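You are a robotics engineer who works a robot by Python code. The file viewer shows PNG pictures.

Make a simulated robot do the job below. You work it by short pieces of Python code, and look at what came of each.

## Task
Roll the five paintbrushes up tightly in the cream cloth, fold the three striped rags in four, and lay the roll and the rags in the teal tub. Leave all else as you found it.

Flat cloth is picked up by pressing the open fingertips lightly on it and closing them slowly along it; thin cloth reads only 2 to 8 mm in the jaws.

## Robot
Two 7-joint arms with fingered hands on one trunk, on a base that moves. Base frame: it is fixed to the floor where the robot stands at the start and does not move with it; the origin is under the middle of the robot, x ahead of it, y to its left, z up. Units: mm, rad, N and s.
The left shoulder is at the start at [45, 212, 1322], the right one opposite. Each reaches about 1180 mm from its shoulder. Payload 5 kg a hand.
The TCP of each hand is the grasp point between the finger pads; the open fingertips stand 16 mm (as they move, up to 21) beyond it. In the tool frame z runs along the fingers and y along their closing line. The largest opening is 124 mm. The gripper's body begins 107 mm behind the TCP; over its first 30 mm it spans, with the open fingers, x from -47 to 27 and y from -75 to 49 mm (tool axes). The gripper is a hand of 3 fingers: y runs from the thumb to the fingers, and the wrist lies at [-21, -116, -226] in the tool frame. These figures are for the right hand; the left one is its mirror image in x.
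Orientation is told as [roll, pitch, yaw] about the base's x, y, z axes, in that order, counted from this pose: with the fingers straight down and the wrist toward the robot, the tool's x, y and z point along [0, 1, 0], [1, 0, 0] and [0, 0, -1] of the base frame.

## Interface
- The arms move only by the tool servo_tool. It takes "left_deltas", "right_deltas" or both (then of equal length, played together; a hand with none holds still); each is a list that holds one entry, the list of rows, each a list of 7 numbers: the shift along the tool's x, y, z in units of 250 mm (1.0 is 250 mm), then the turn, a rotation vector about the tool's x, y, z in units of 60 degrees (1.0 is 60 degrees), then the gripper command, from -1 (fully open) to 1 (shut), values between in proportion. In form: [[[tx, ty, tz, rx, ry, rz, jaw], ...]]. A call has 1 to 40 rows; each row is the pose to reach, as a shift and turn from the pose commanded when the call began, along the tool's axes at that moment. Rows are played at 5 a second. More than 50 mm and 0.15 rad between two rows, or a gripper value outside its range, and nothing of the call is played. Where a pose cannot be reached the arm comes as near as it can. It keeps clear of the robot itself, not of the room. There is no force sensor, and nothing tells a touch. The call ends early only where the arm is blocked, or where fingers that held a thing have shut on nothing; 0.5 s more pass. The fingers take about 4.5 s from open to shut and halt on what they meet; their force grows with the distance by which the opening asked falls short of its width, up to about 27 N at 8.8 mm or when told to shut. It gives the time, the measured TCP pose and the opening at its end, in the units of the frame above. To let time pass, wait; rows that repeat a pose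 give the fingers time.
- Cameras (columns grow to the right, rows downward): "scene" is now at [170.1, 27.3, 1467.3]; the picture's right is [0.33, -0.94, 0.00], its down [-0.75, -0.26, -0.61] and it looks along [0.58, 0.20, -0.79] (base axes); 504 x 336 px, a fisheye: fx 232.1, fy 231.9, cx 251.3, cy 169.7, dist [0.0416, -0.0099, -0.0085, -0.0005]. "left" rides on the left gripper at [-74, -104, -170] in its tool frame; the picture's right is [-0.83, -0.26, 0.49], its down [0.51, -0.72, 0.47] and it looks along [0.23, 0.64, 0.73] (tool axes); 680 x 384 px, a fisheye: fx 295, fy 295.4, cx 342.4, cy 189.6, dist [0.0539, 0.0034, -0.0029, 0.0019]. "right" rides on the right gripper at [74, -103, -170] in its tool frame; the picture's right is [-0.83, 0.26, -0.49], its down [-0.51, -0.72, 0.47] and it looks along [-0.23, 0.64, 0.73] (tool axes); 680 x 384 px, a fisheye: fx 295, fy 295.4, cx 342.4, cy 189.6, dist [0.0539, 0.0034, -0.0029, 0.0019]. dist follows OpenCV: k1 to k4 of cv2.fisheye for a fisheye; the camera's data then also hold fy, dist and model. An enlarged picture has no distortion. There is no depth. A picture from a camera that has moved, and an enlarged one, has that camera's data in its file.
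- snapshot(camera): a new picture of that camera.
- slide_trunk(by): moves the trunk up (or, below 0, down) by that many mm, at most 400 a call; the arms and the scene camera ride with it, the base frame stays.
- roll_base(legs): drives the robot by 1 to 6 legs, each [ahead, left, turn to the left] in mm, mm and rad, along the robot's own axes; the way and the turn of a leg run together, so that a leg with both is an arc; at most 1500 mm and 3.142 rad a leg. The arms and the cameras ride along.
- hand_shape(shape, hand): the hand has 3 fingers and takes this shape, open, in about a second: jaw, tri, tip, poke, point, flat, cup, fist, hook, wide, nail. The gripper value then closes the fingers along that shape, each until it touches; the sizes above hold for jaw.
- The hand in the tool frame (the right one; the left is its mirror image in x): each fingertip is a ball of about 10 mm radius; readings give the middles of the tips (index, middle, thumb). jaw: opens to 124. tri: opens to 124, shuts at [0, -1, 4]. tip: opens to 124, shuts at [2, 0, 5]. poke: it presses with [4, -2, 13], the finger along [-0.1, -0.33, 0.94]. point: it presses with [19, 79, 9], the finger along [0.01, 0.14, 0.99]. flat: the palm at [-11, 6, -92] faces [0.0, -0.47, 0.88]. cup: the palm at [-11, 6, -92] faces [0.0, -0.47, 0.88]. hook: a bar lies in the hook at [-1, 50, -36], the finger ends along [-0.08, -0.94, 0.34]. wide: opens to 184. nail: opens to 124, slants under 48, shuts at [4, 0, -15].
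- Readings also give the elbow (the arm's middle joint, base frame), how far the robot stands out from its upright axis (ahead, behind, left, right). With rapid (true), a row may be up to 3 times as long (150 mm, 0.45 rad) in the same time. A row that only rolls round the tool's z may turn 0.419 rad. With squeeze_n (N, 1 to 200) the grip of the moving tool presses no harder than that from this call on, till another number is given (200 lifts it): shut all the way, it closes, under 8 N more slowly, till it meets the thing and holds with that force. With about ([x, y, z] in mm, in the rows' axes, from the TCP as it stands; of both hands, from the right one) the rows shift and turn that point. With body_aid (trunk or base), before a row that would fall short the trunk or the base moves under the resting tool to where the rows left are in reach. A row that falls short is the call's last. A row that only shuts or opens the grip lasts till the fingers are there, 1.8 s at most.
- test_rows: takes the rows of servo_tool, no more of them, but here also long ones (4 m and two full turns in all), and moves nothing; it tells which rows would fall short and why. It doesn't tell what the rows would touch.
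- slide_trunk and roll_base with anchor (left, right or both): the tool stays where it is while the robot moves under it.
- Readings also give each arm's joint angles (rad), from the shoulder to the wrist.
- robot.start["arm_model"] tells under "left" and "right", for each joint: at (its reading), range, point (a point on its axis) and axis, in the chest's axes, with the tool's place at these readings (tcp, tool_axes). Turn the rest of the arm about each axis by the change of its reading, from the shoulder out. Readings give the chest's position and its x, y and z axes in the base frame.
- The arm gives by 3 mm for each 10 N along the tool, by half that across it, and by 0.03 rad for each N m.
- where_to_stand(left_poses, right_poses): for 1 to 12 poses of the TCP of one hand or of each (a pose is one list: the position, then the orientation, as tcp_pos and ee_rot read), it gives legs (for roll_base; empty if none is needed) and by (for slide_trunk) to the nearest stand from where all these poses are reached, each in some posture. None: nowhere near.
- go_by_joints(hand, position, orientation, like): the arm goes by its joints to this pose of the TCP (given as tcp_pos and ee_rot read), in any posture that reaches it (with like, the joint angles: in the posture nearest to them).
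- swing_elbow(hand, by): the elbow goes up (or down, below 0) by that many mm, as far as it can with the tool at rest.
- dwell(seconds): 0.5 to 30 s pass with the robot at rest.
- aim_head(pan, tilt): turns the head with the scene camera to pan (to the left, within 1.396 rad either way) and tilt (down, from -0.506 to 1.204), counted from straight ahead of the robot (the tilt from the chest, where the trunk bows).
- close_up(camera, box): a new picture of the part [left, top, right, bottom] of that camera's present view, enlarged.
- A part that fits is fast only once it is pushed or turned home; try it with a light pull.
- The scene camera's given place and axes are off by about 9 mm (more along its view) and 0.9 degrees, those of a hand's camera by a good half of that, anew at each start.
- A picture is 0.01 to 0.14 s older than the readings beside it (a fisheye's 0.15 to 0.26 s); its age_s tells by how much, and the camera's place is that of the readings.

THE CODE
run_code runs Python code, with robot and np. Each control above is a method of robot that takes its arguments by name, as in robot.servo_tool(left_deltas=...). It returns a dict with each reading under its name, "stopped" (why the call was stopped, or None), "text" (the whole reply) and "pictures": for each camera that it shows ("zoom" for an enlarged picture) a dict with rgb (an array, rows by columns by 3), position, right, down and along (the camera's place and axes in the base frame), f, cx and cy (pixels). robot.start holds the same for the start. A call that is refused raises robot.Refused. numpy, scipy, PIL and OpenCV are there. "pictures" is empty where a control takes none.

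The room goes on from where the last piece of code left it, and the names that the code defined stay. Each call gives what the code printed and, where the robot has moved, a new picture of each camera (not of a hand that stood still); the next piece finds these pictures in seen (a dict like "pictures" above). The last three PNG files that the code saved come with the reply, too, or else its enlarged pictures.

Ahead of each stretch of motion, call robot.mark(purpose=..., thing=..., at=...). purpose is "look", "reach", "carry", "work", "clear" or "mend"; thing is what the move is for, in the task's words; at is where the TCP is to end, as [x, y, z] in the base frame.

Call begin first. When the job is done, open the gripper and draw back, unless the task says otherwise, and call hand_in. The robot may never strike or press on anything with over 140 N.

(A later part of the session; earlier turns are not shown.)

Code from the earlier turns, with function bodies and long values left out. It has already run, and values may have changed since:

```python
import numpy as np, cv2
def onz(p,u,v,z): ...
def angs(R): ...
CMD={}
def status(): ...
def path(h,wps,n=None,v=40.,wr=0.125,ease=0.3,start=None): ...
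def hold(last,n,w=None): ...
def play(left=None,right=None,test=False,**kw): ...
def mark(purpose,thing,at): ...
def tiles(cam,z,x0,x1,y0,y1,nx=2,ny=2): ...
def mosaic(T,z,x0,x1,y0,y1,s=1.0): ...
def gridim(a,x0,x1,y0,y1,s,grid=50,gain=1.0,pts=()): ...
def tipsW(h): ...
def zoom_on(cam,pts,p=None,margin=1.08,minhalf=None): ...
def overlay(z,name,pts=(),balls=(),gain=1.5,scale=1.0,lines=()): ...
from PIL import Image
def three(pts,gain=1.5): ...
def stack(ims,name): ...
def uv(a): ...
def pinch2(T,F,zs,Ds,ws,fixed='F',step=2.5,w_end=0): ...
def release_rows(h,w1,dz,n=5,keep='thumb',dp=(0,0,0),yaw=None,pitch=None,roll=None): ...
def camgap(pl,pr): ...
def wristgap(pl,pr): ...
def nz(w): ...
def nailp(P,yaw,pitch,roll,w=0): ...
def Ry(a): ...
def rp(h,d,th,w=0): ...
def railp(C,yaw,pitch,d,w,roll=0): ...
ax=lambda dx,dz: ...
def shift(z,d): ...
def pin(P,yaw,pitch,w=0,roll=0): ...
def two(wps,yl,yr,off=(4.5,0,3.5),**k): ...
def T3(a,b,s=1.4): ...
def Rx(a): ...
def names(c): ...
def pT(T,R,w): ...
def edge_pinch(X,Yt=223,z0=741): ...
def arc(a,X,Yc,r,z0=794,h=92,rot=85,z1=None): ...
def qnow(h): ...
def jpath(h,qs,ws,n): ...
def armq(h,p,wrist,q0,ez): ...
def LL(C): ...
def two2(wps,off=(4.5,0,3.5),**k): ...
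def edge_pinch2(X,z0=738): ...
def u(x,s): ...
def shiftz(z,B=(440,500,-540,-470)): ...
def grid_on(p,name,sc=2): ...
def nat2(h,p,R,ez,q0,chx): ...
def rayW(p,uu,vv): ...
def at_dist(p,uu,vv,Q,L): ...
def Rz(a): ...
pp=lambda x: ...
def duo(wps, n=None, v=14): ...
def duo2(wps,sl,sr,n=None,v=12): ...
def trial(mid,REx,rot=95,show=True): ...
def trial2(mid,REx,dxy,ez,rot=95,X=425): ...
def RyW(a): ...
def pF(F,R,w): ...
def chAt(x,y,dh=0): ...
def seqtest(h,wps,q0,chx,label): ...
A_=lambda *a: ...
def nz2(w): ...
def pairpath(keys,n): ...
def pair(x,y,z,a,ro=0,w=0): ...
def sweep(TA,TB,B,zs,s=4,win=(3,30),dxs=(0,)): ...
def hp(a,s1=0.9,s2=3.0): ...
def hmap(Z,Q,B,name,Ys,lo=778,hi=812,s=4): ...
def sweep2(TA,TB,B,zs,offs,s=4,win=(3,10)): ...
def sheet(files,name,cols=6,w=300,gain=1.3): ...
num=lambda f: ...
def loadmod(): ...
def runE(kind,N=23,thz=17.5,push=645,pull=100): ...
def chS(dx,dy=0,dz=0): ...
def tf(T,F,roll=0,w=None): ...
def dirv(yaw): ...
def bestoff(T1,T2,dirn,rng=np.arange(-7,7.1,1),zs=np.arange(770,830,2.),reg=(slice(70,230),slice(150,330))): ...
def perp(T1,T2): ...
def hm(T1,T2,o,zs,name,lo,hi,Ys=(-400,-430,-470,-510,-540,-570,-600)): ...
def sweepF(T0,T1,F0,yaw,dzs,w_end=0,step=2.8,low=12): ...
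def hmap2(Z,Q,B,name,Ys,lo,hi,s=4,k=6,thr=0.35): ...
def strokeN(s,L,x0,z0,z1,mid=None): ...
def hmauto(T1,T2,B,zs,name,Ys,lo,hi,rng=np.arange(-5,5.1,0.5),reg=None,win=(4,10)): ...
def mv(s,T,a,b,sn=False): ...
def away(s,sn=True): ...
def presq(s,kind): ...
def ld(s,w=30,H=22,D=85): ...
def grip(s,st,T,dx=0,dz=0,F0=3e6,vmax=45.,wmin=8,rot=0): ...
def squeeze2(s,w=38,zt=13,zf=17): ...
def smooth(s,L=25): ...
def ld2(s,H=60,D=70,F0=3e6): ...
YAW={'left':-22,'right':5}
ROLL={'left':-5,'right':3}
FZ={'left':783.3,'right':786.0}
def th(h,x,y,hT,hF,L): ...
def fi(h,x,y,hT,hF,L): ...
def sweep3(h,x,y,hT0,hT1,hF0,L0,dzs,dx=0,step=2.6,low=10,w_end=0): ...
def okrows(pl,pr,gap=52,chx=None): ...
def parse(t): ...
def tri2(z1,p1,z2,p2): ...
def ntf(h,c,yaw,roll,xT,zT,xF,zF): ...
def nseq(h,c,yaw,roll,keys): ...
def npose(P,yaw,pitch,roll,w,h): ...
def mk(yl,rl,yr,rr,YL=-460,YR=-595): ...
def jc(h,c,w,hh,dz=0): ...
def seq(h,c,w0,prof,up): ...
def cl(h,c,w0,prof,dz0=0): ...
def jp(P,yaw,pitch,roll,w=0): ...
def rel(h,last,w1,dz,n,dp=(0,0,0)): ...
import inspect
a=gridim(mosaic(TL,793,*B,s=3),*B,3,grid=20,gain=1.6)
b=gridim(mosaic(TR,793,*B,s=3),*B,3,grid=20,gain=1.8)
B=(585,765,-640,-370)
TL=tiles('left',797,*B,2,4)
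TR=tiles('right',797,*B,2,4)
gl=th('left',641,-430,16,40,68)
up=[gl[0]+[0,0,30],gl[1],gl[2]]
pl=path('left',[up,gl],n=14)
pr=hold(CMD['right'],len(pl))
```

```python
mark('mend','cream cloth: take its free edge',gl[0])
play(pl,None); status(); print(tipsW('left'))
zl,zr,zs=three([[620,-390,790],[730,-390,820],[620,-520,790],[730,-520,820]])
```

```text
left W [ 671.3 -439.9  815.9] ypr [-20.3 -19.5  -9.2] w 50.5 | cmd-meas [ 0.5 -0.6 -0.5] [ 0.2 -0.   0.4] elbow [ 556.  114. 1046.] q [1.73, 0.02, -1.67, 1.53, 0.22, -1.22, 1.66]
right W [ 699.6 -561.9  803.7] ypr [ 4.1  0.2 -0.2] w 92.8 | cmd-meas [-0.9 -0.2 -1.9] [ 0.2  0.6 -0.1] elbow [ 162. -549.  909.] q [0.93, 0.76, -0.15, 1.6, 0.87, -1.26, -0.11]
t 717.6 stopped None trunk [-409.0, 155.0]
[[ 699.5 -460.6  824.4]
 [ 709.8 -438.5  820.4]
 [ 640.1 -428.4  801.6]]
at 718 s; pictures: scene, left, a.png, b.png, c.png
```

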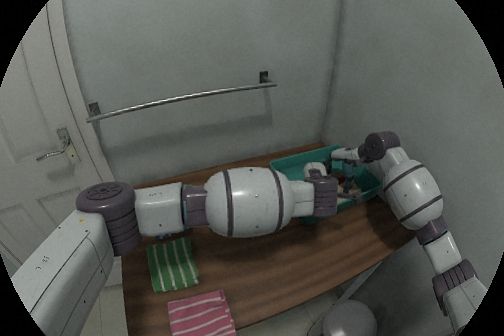

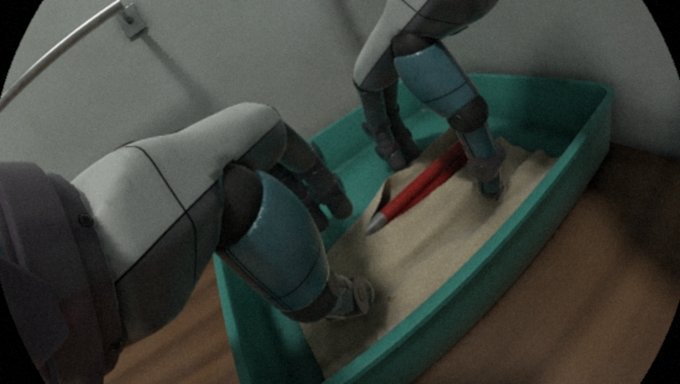

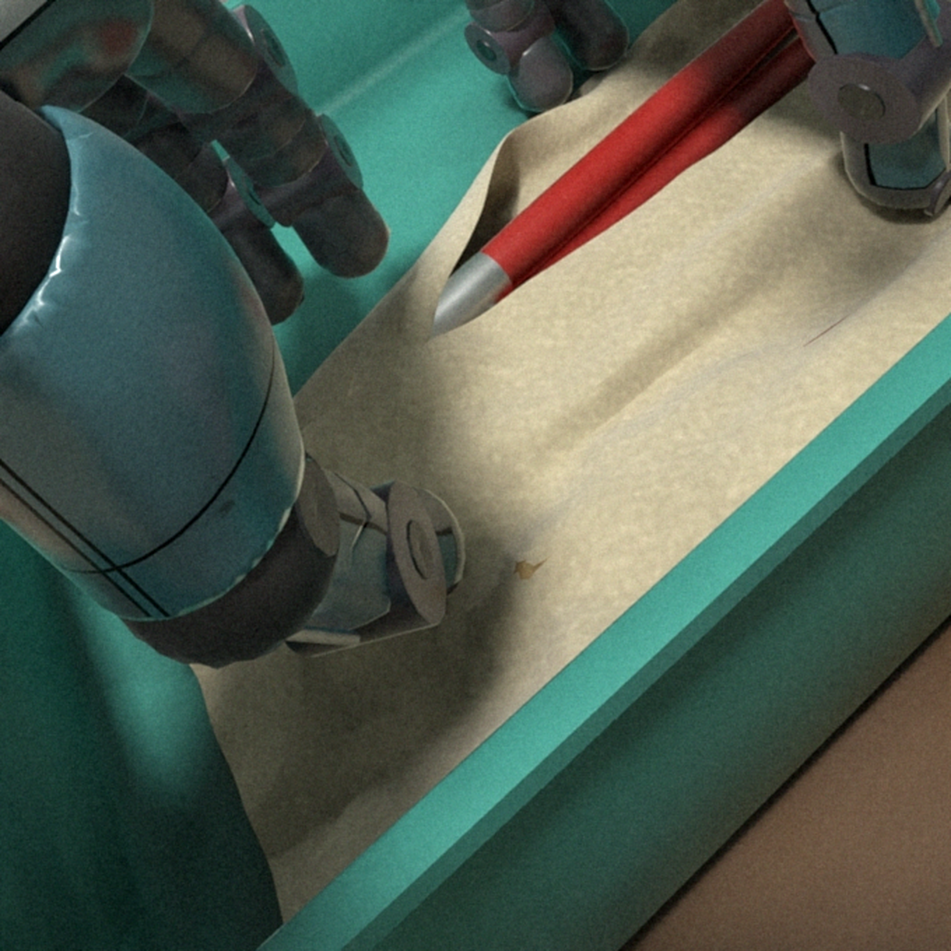

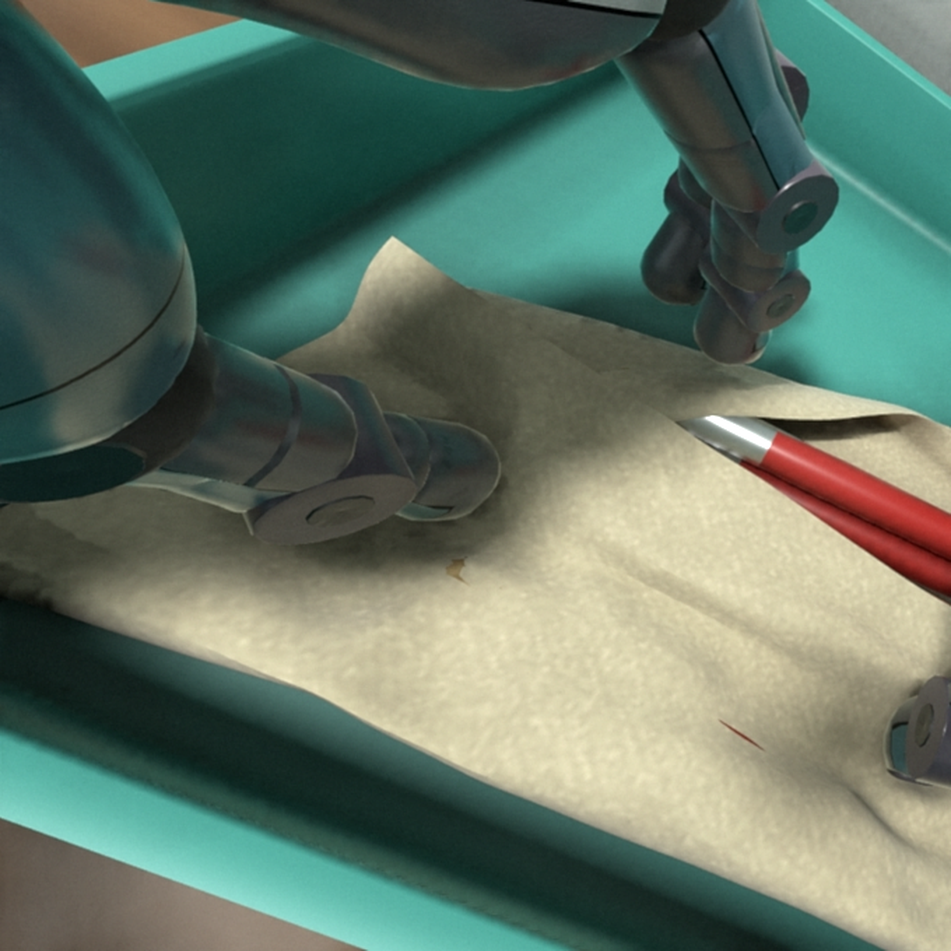

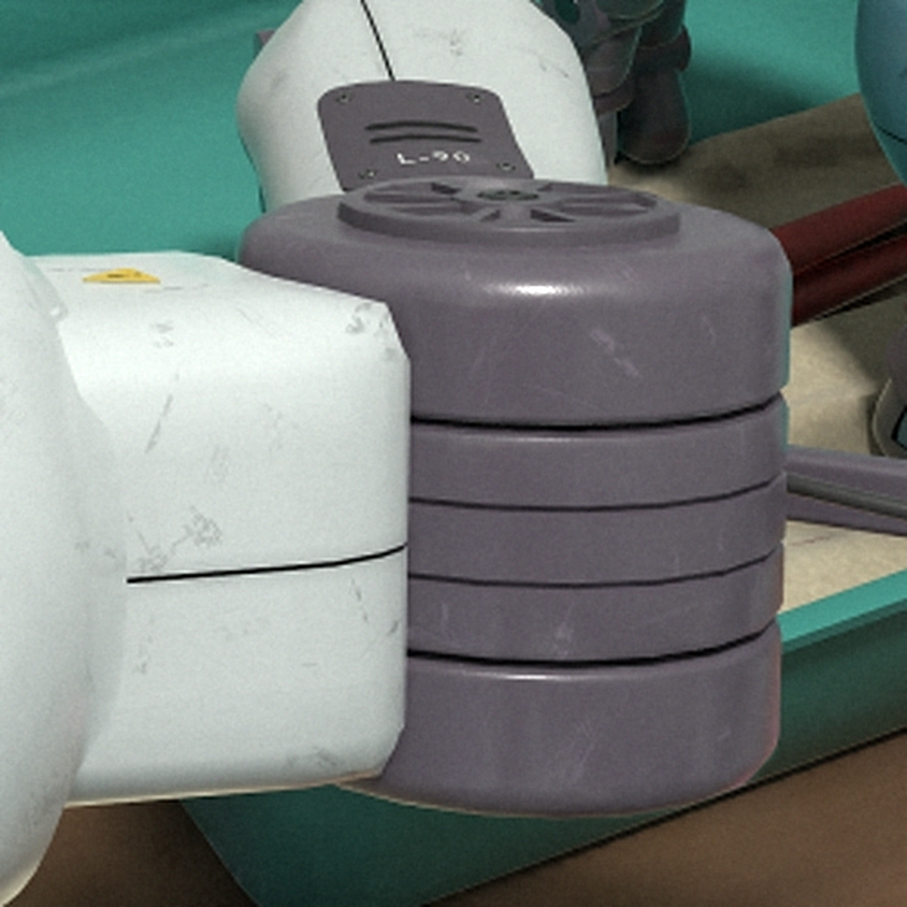

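```python
for zz in (800,805,810,815,820,825):
    print(zz,[np.round(onz(zr,u(a,1.4),u(b,1.4),zz)[:2]).tolist() for a,b in [(392,238),(470,288),(540,338),(680,424)]])
print('notch',tri2(zr,(u(680,1.4),u(424,1.4)),zl,(u(433,1.4),u(337,1.4))))
print('ferrule',tri2(zr,(u(768,1.4),u(447,1.4)),zl,(u(497,1.4),u(270,1.4))))
def enh(z,name,lo=2,hi=98,sc=1.4):
    g=cv2.GaussianBlur(z['rgb'].astype(np.float32),(0,0),1.2).mean(2); g2=g/cv2.GaussianBlur(g,(0,0),25)
    im=Image.fromarray(np.uint8(np.clip((g2-0.85)/0.3,0,1)*255)); im=im.resize((int(im.width*sc),int(im.height*sc)),Image.LANCZOS); im.save(name)
enh(zr,'b.png'); enh(zl,'a.png')
```

```text
800 [[688.0, -379.0], [687.0, -401.0], [686.0, -422.0], [686.0, -464.0]]
805 [[685.0, -382.0], [685.0, -403.0], [683.0, -424.0], [683.0, -465.0]]
810 [[682.0, -386.0], [682.0, -406.0], [680.0, -426.0], [680.0, -466.0]]
815 [[679.0, -389.0], [679.0, -409.0], [678.0, -428.0], [678.0, -467.0]]
820 [[677.0, -392.0], [676.0, -411.0], [675.0, -430.0], [675.0, -467.0]]
825 [[674.0, -395.0], [674.0, -414.0], [672.0, -432.0], [672.0, -468.0]]
notch [ 688.  -463.6  795.2]
ferrule [ 699.2 -488.2  790.6]
at 718 s; pictures: b.png, a.png
```

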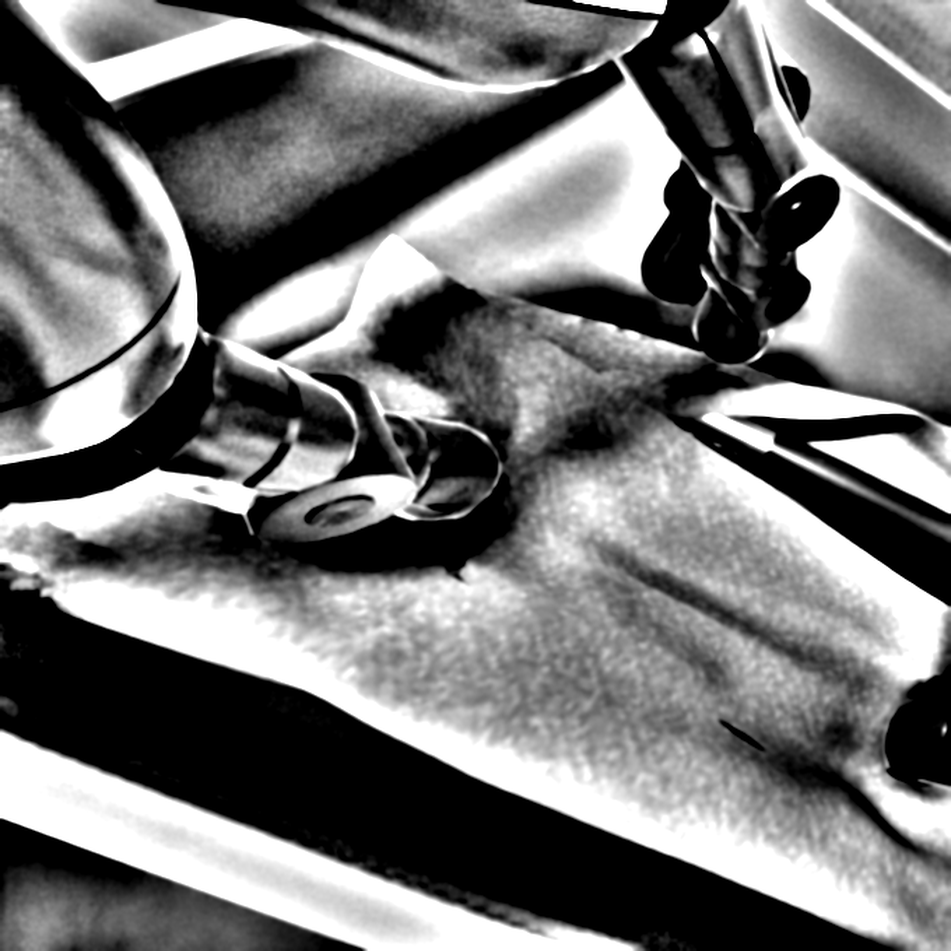

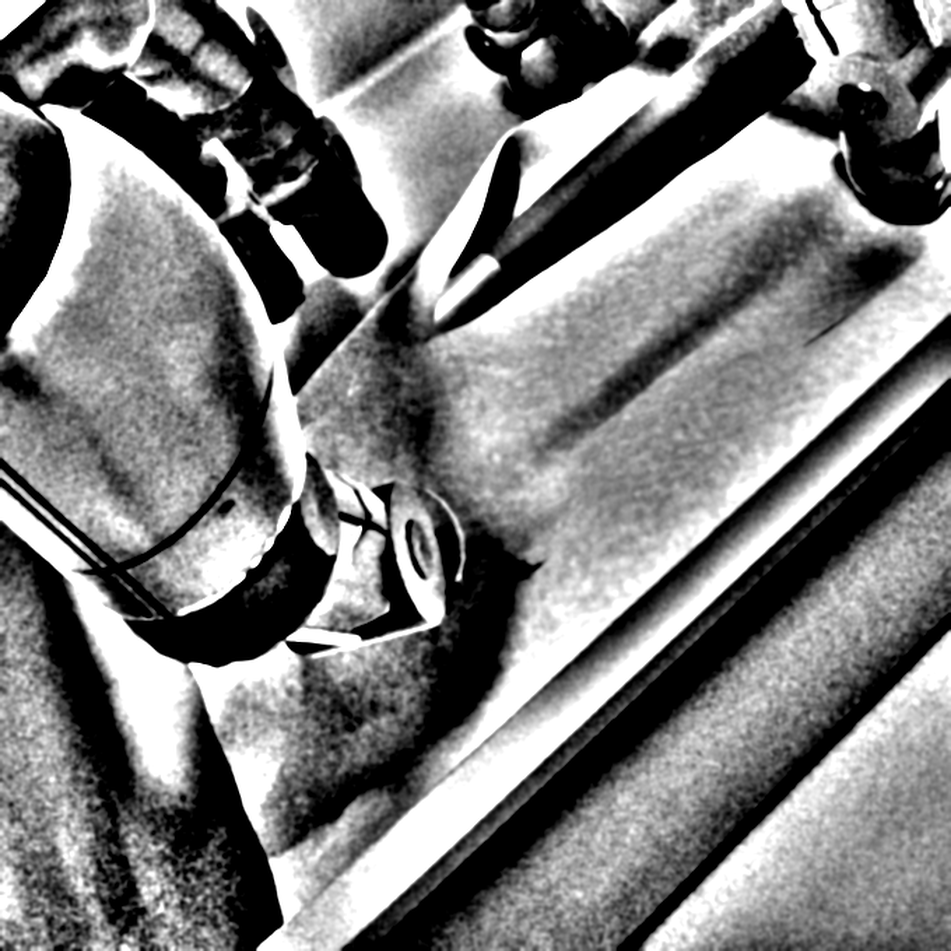

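```python
def thy(h,x,y,hT,hF,L,yaw,roll=None,w=None):
    T=np.array([x,y,FZ[h]+hT]); F=T+dirv(yaw)*L; F[2]=FZ[h]+hF; return tf(T,F,ROLL[h] if roll is None else roll,w)
pl=[thy('left',641,-430,16,40-13*f,68-5*f,-20+12*f) for f in (0.25,0.5,0.75,1)]
pl+=[thy('left',641,-430,16,27-0.15*k,63-3*k,-8) for k in range(1,8)]
if okrows(pl,hold(CMD['right'],len(pl)),gap=47): play(pl,None)
status(); print(tipsW('left'))
zl,zr,zs=three([[620,-390,790],[730,-390,820],[620,-520,790],[730,-520,820]])
```

```text
left err 0.0 margin [1.25, 0.35, 0.91, 1.0, 2.49, 0.59, 1.27] elbowY 85.0 wristY -357.0 max dw 3.0
right err 0.0 margin [2.04, 1.16, 2.41, 0.92, 1.99, 0.74, 2.9] elbowY -549.0 wristY -591.0 max dw 0.0
camgap 69
left W [ 660.8 -432.   808.9] ypr [ -8.1 -13.4  -9.2] w 21.3 | cmd-meas [ 0.1 -0.1 -0.4] [0.2 0.  0.1] elbow [ 544.   88. 1035.] q [1.7, -0.04, -1.62, 1.49, 0.3, -1.42, 1.73]
right W [ 699.1 -561.6  803.2] ypr [ 4.2  0.2 -0.2] w 93.0 | cmd-meas [-0.5 -0.4 -1.4] [ 0.2  0.6 -0.2] elbow [ 162. -550.  908.] q [0.93, 0.76, -0.15, 1.6, 0.88, -1.26, -0.11]
t 720.3 stopped None trunk [-409.0, 155.0]
[[ 680.9 -445.3  809.8]
 [ 684.9 -420.3  806.6]
 [ 641.  -430.   800. ]]
at 721 s; pictures: scene, left, a.png, b.png, c.png
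```

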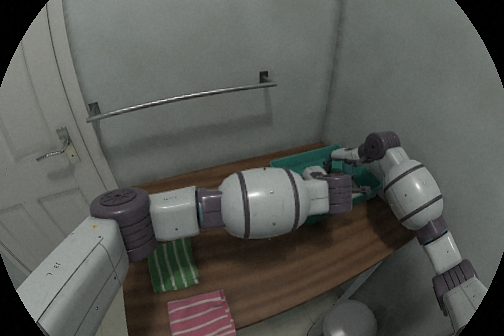

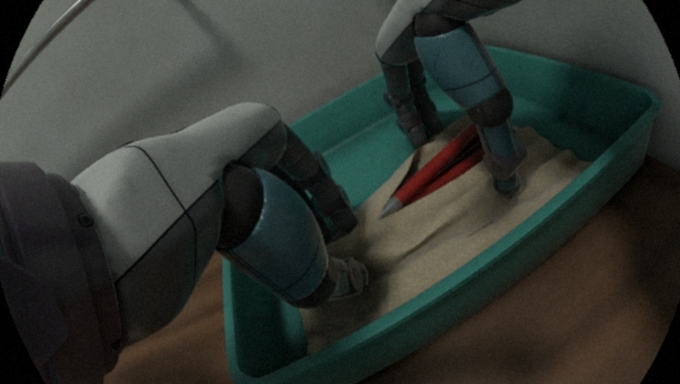

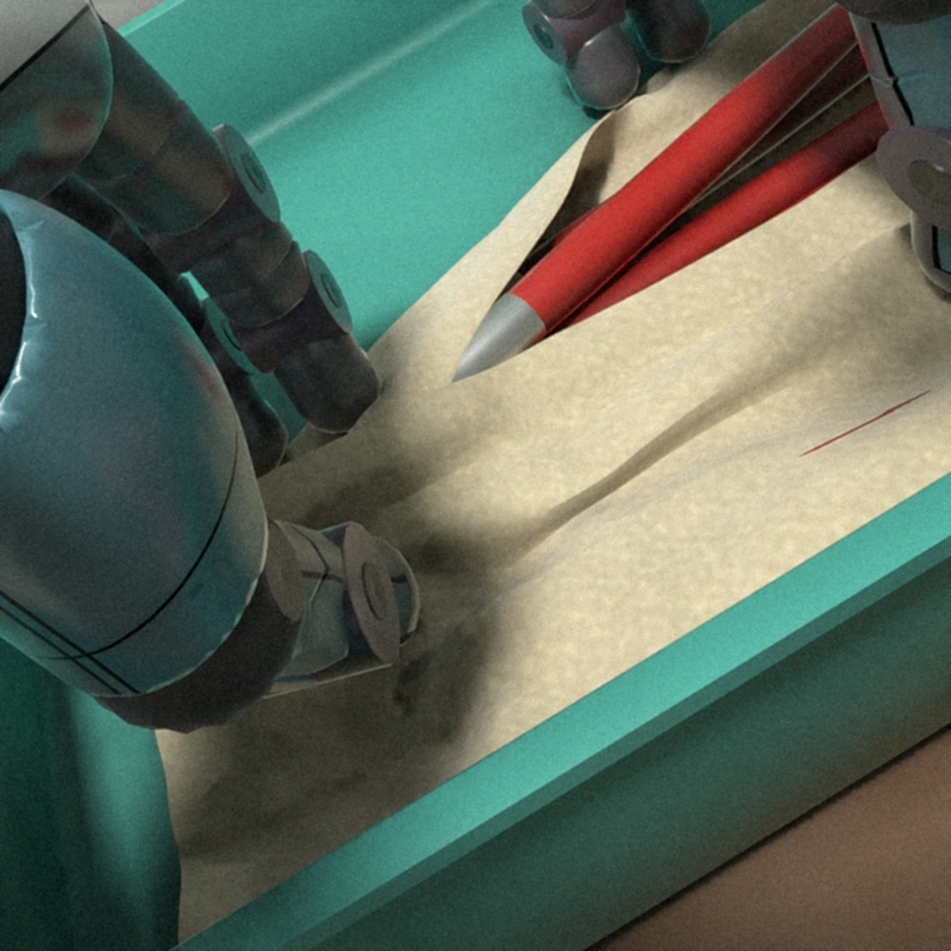

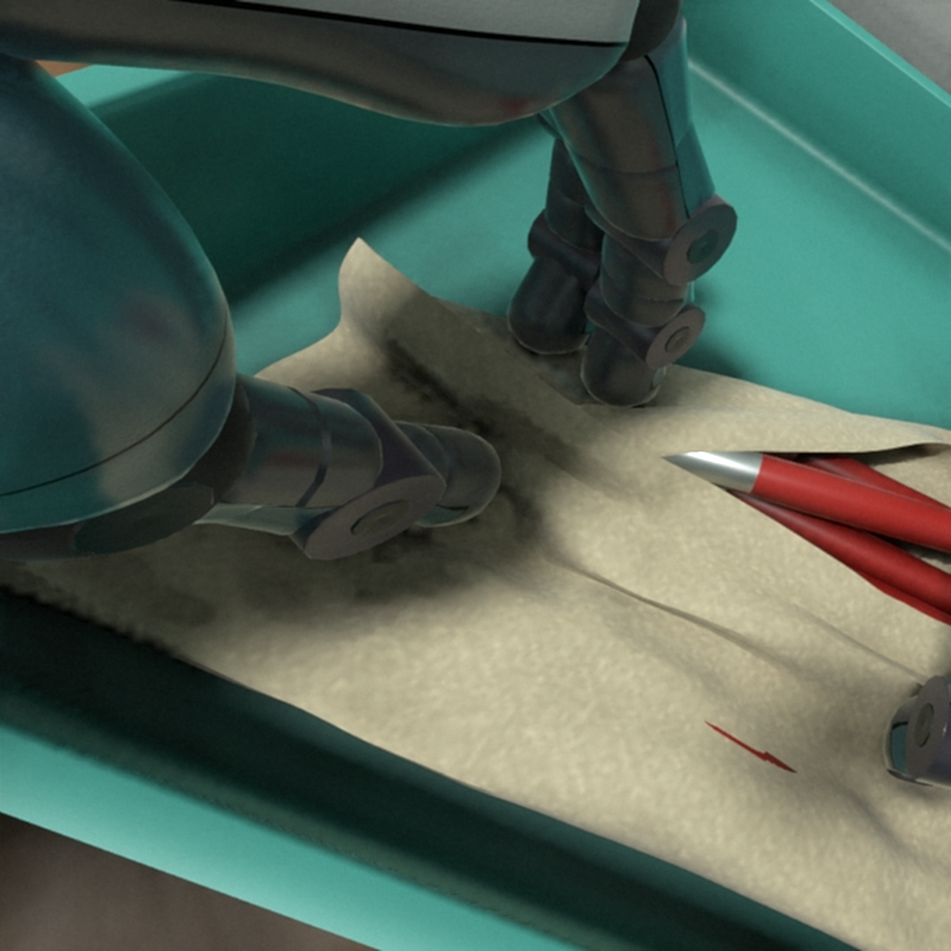

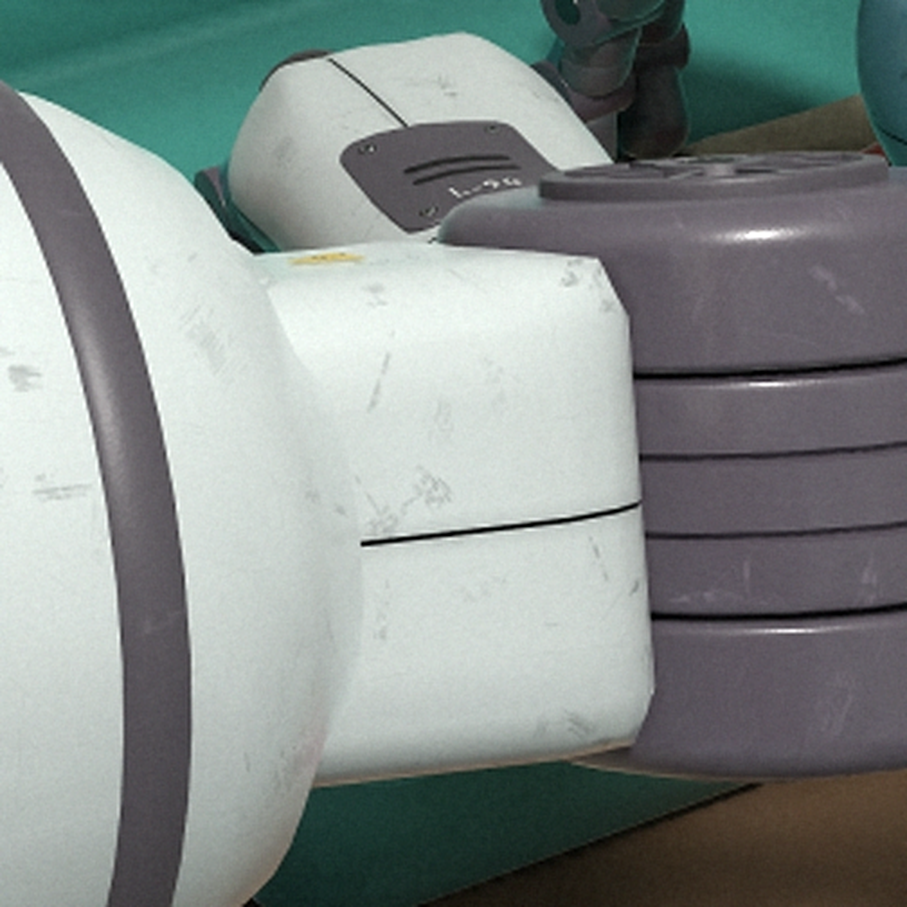

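```python
pl=[thy('left',641,-430,16,26+0.2*k,42-2.8*k,-8) for k in range(1,5)]
if okrows(pl,hold(CMD['right'],len(pl)),gap=47): play(pl,None)
status(); print(tipsW('left'))
zl,zr,zs=three([[630,-390,790],[700,-390,820],[630,-490,790],[700,-490,820]])
```

```text
left err 0.2 margin [1.27, 0.35, 0.89, 0.99, 2.58, 0.55, 1.22] elbowY 86.0 wristY -353.0 max dw 2.7
right err 0.0 margin [2.03, 1.16, 2.41, 0.92, 1.99, 0.73, 2.9] elbowY -550.0 wristY -591.0 max dw 0.0
camgap 94
left W [ 654.5 -431.   809.4] ypr [ -8.2 -19.2  -9.2] w 13.0 | cmd-meas [ 0.4 -0.2 -0.6] [ 0.2 -0.2  0.3] elbow [ 536.   90. 1014.] q [1.65, -0.04, -1.62, 1.53, 0.15, -1.46, 1.74]
right W [ 699.4 -562.1  803.3] ypr [ 4.1  0.2 -0.2] w 93.0 | cmd-meas [-0.7  0.1 -1.5] [ 0.2  0.6 -0.1] elbow [ 162. -550.  909.] q [0.93, 0.76, -0.15, 1.6, 0.87, -1.26, -0.11]
t 721.8 stopped None trunk [-409.0, 155.0]
[[ 665.9 -441.8  811.5]
 [ 674.1 -418.2  807.6]
 [ 645.7 -430.9  805. ]]
at 722 s; pictures: scene, left, a.png, b.png, c.png
```

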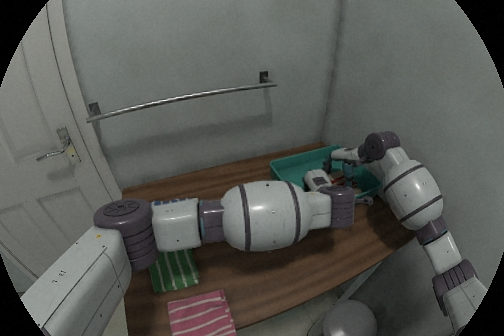

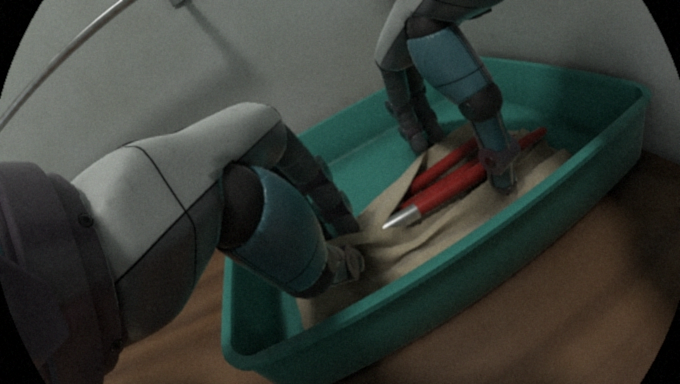

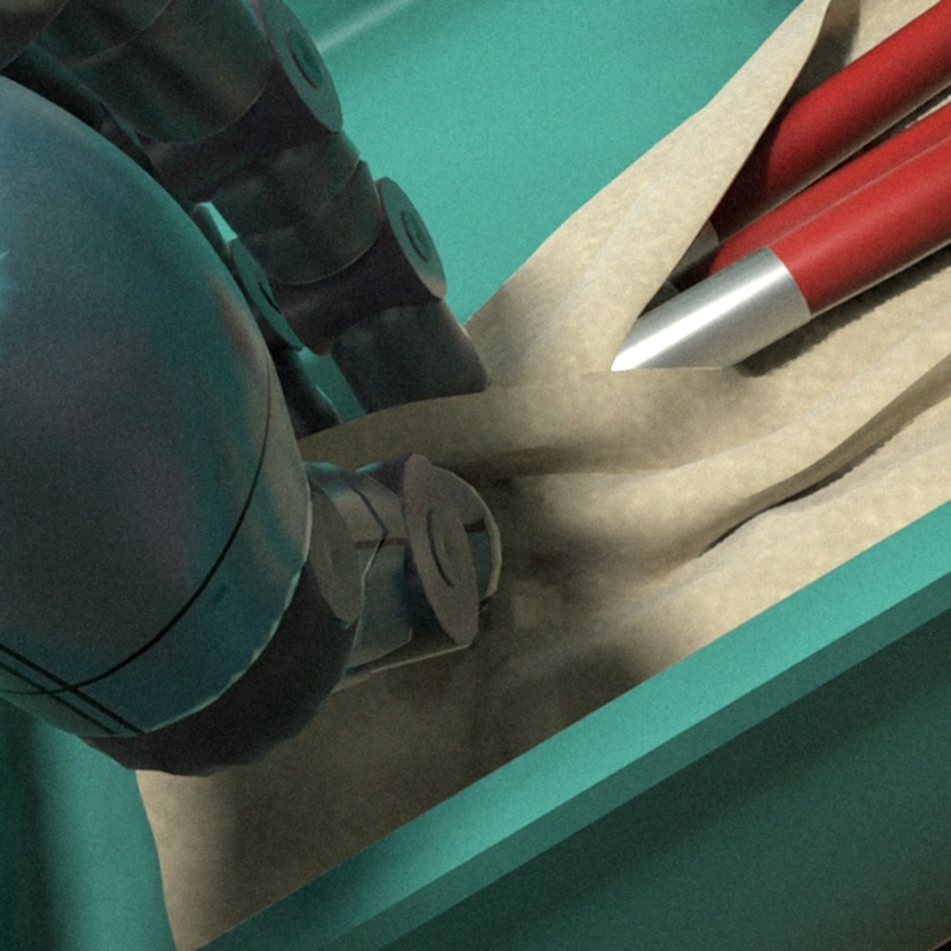

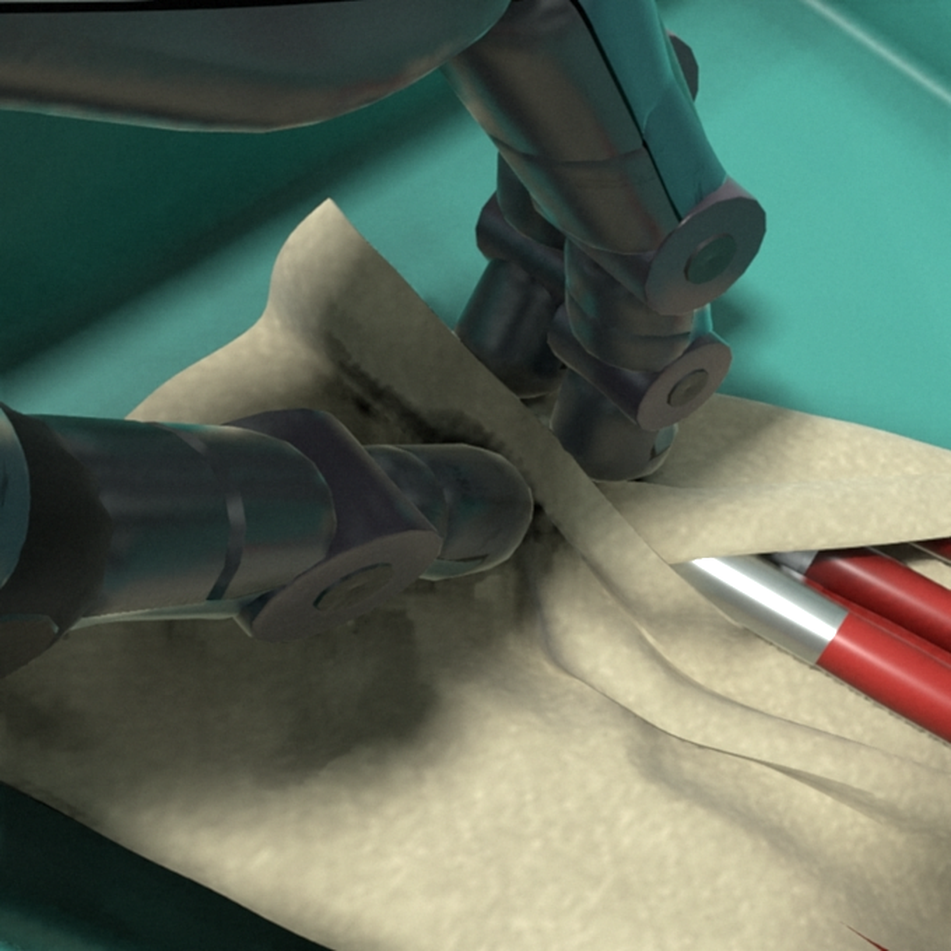

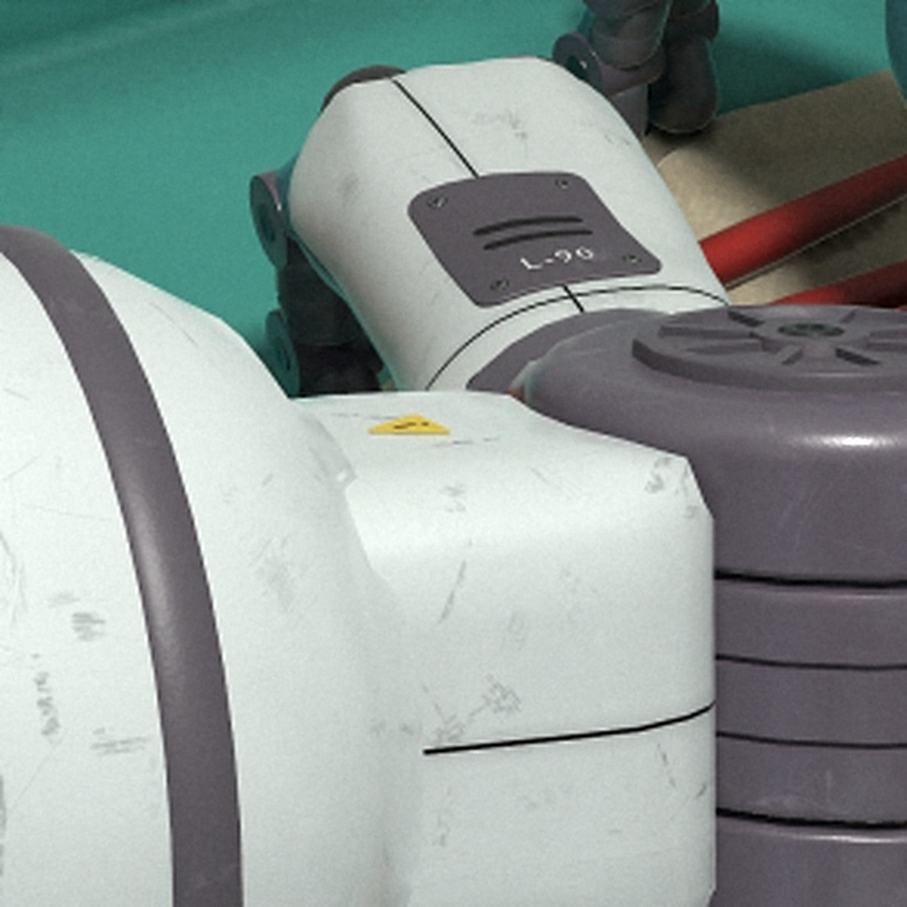

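```python
B=(580,800,-680,-360)
TL=tiles('left',797,*B,2,3); TR=tiles('right',797,*B,2,3)
a=gridim(mosaic(TL,797,*B,s=3),*B,3,grid=20,gain=1.8); b=gridim(mosaic(TR,797,*B,s=3),*B,3,grid=20,gain=1.8)
stack([a,b],'a.png')
zl=zoom_on('left',[[620,-480,790],[750,-480,790],[620,-640,790],[750,-640,790]]); overlay(zl,'b.png',gain=2.0,scale=1.4)
zr=zoom_on('right',[[620,-480,790],[750,-480,790],[620,-640,790],[750,-640,790]]); overlay(zr,'c.png',gain=1.8,scale=1.4)
```

```text
at 723 s; pictures: a.png, b.png, c.png
```

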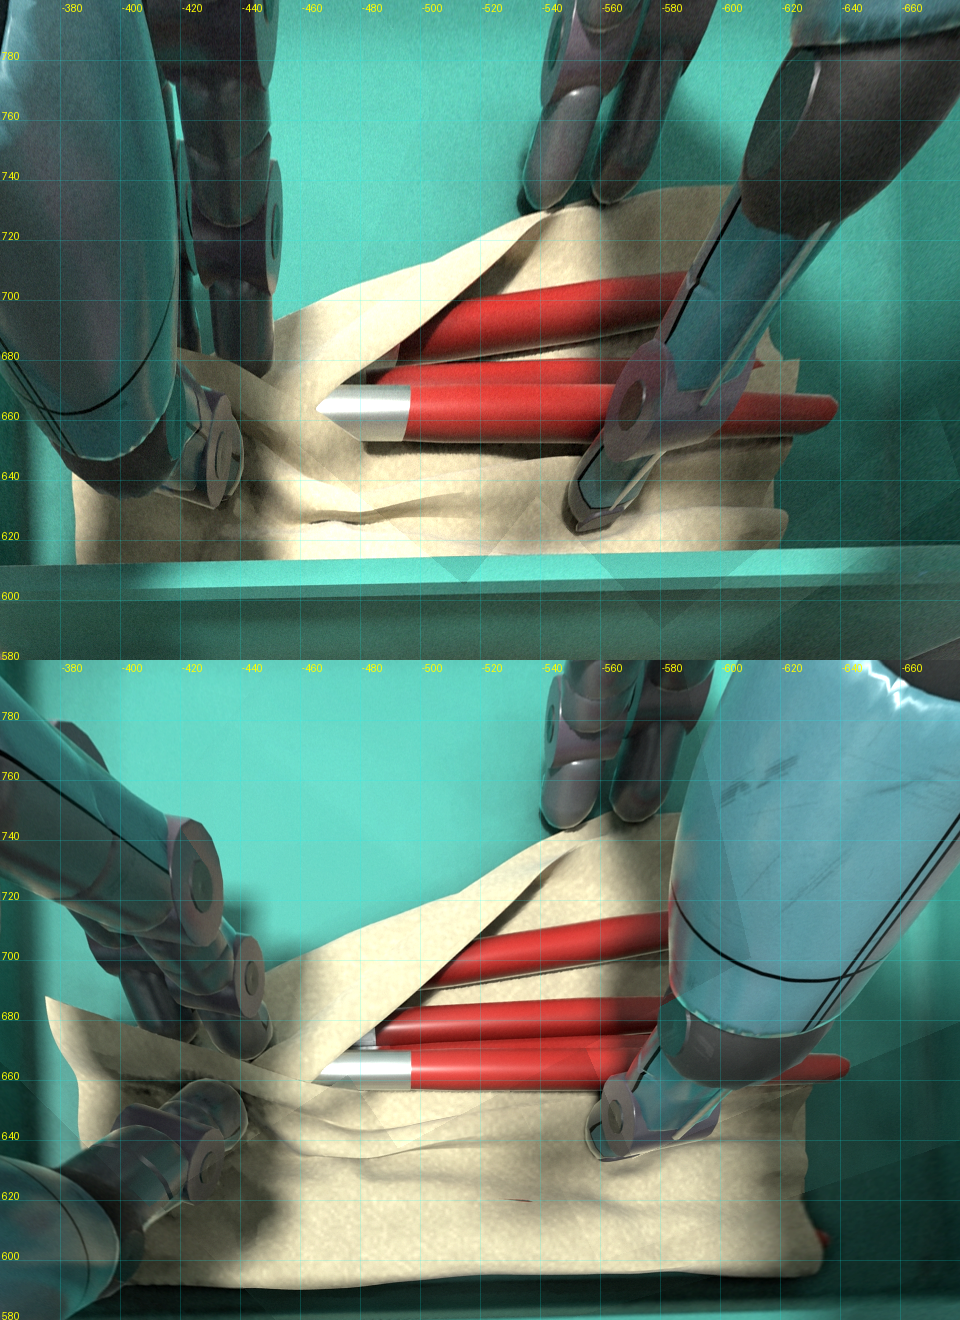

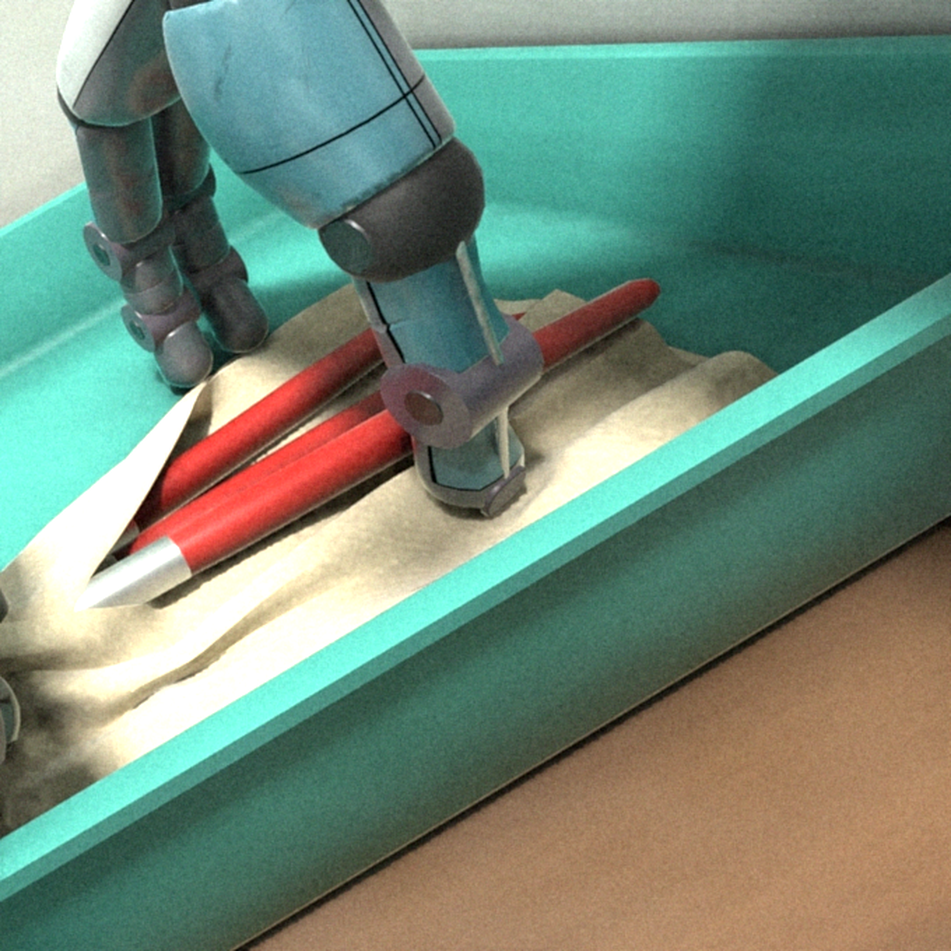

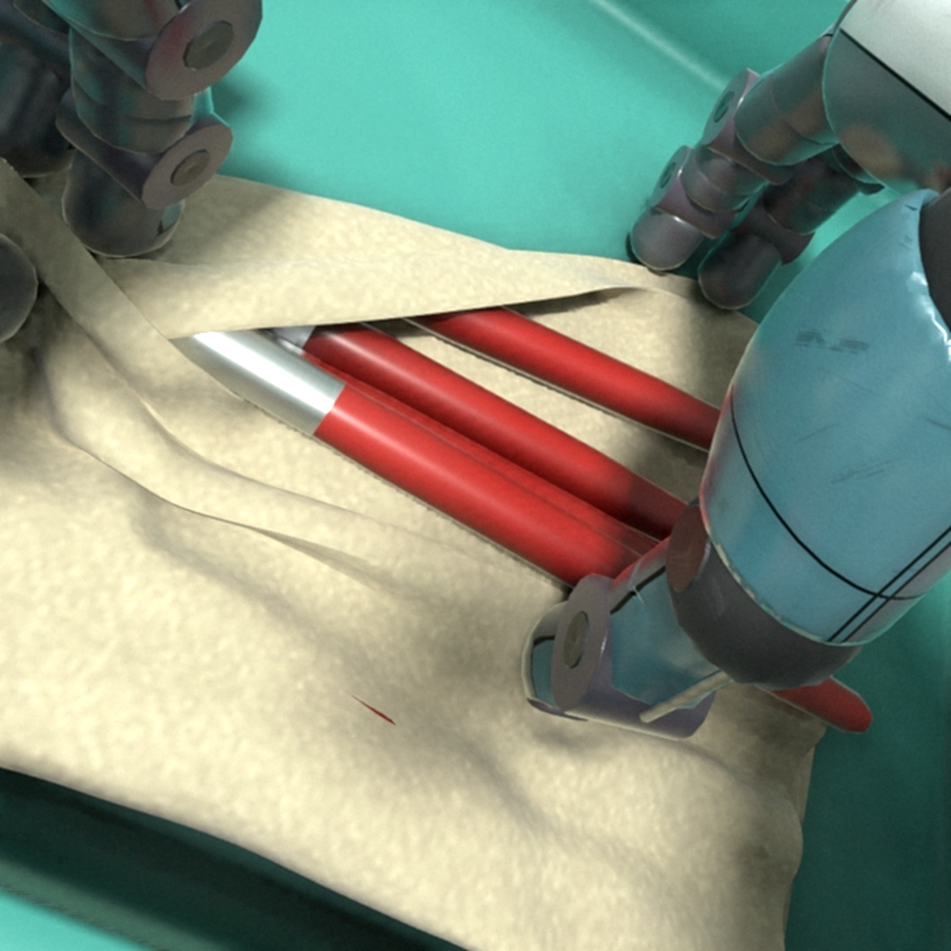

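```python
p0,R0_,w0=CMD['left']
g=jp([656,-432,FZ['left']+22.5],-8,-12,-9,0)
pl=path('left',[g],n=4,ease=0); pl+=hold(pl[-1],4)
print([round(x[2],1) for x in pl])
if okrows(pl,hold(CMD['right'],len(pl)),gap=47): play(pl,None,squeeze_n=200)
status(); print(tipsW('left'))
zl,zr,zs=three([[630,-390,790],[700,-390,820],[630,-490,790],[700,-490,820]])
```

```text
[np.float64(9.5), np.float64(6.3), np.float64(3.2), np.float64(0.0), np.float64(0.0), np.float64(0.0), np.float64(0.0), np.float64(0.0)]
left err 0.2 margin [1.31, 0.36, 0.96, 1.0, 2.58, 0.55, 1.28] elbowY 89.0 wristY -353.0 max dw 3.2
right err 0.0 margin [2.04, 1.16, 2.41, 0.92, 1.99, 0.73, 2.9] elbowY -549.0 wristY -591.0 max dw 0.0
camgap 91
left W [ 655.  -431.   810.6] ypr [ -8.2 -12.2  -9.2] w 3.4 | cmd-meas [ 0.2 -0.2 -0.5] [0.2 0.2 0.2] elbow [ 537.   90. 1016.] q [1.65, -0.04, -1.56, 1.5, 0.28, -1.44, 1.67]
right W [ 699.4 -561.5  803.1] ypr [ 4.2  0.2 -0.2] w 92.7 | cmd-meas [-0.7 -0.5 -1.3] [ 0.2  0.6 -0.2] elbow [ 162. -550.  908.] q [0.93, 0.76, -0.15, 1.6, 0.87, -1.26, -0.11]
t 724.7 stopped None trunk [-409.0, 155.0]
[[ 666.  -440.9  810.2]
 [ 666.1 -416.8  807.5]
 [ 650.6 -429.9  808.2]]
at 725 s; pictures: scene, left, a.png, b.png, c.png
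```

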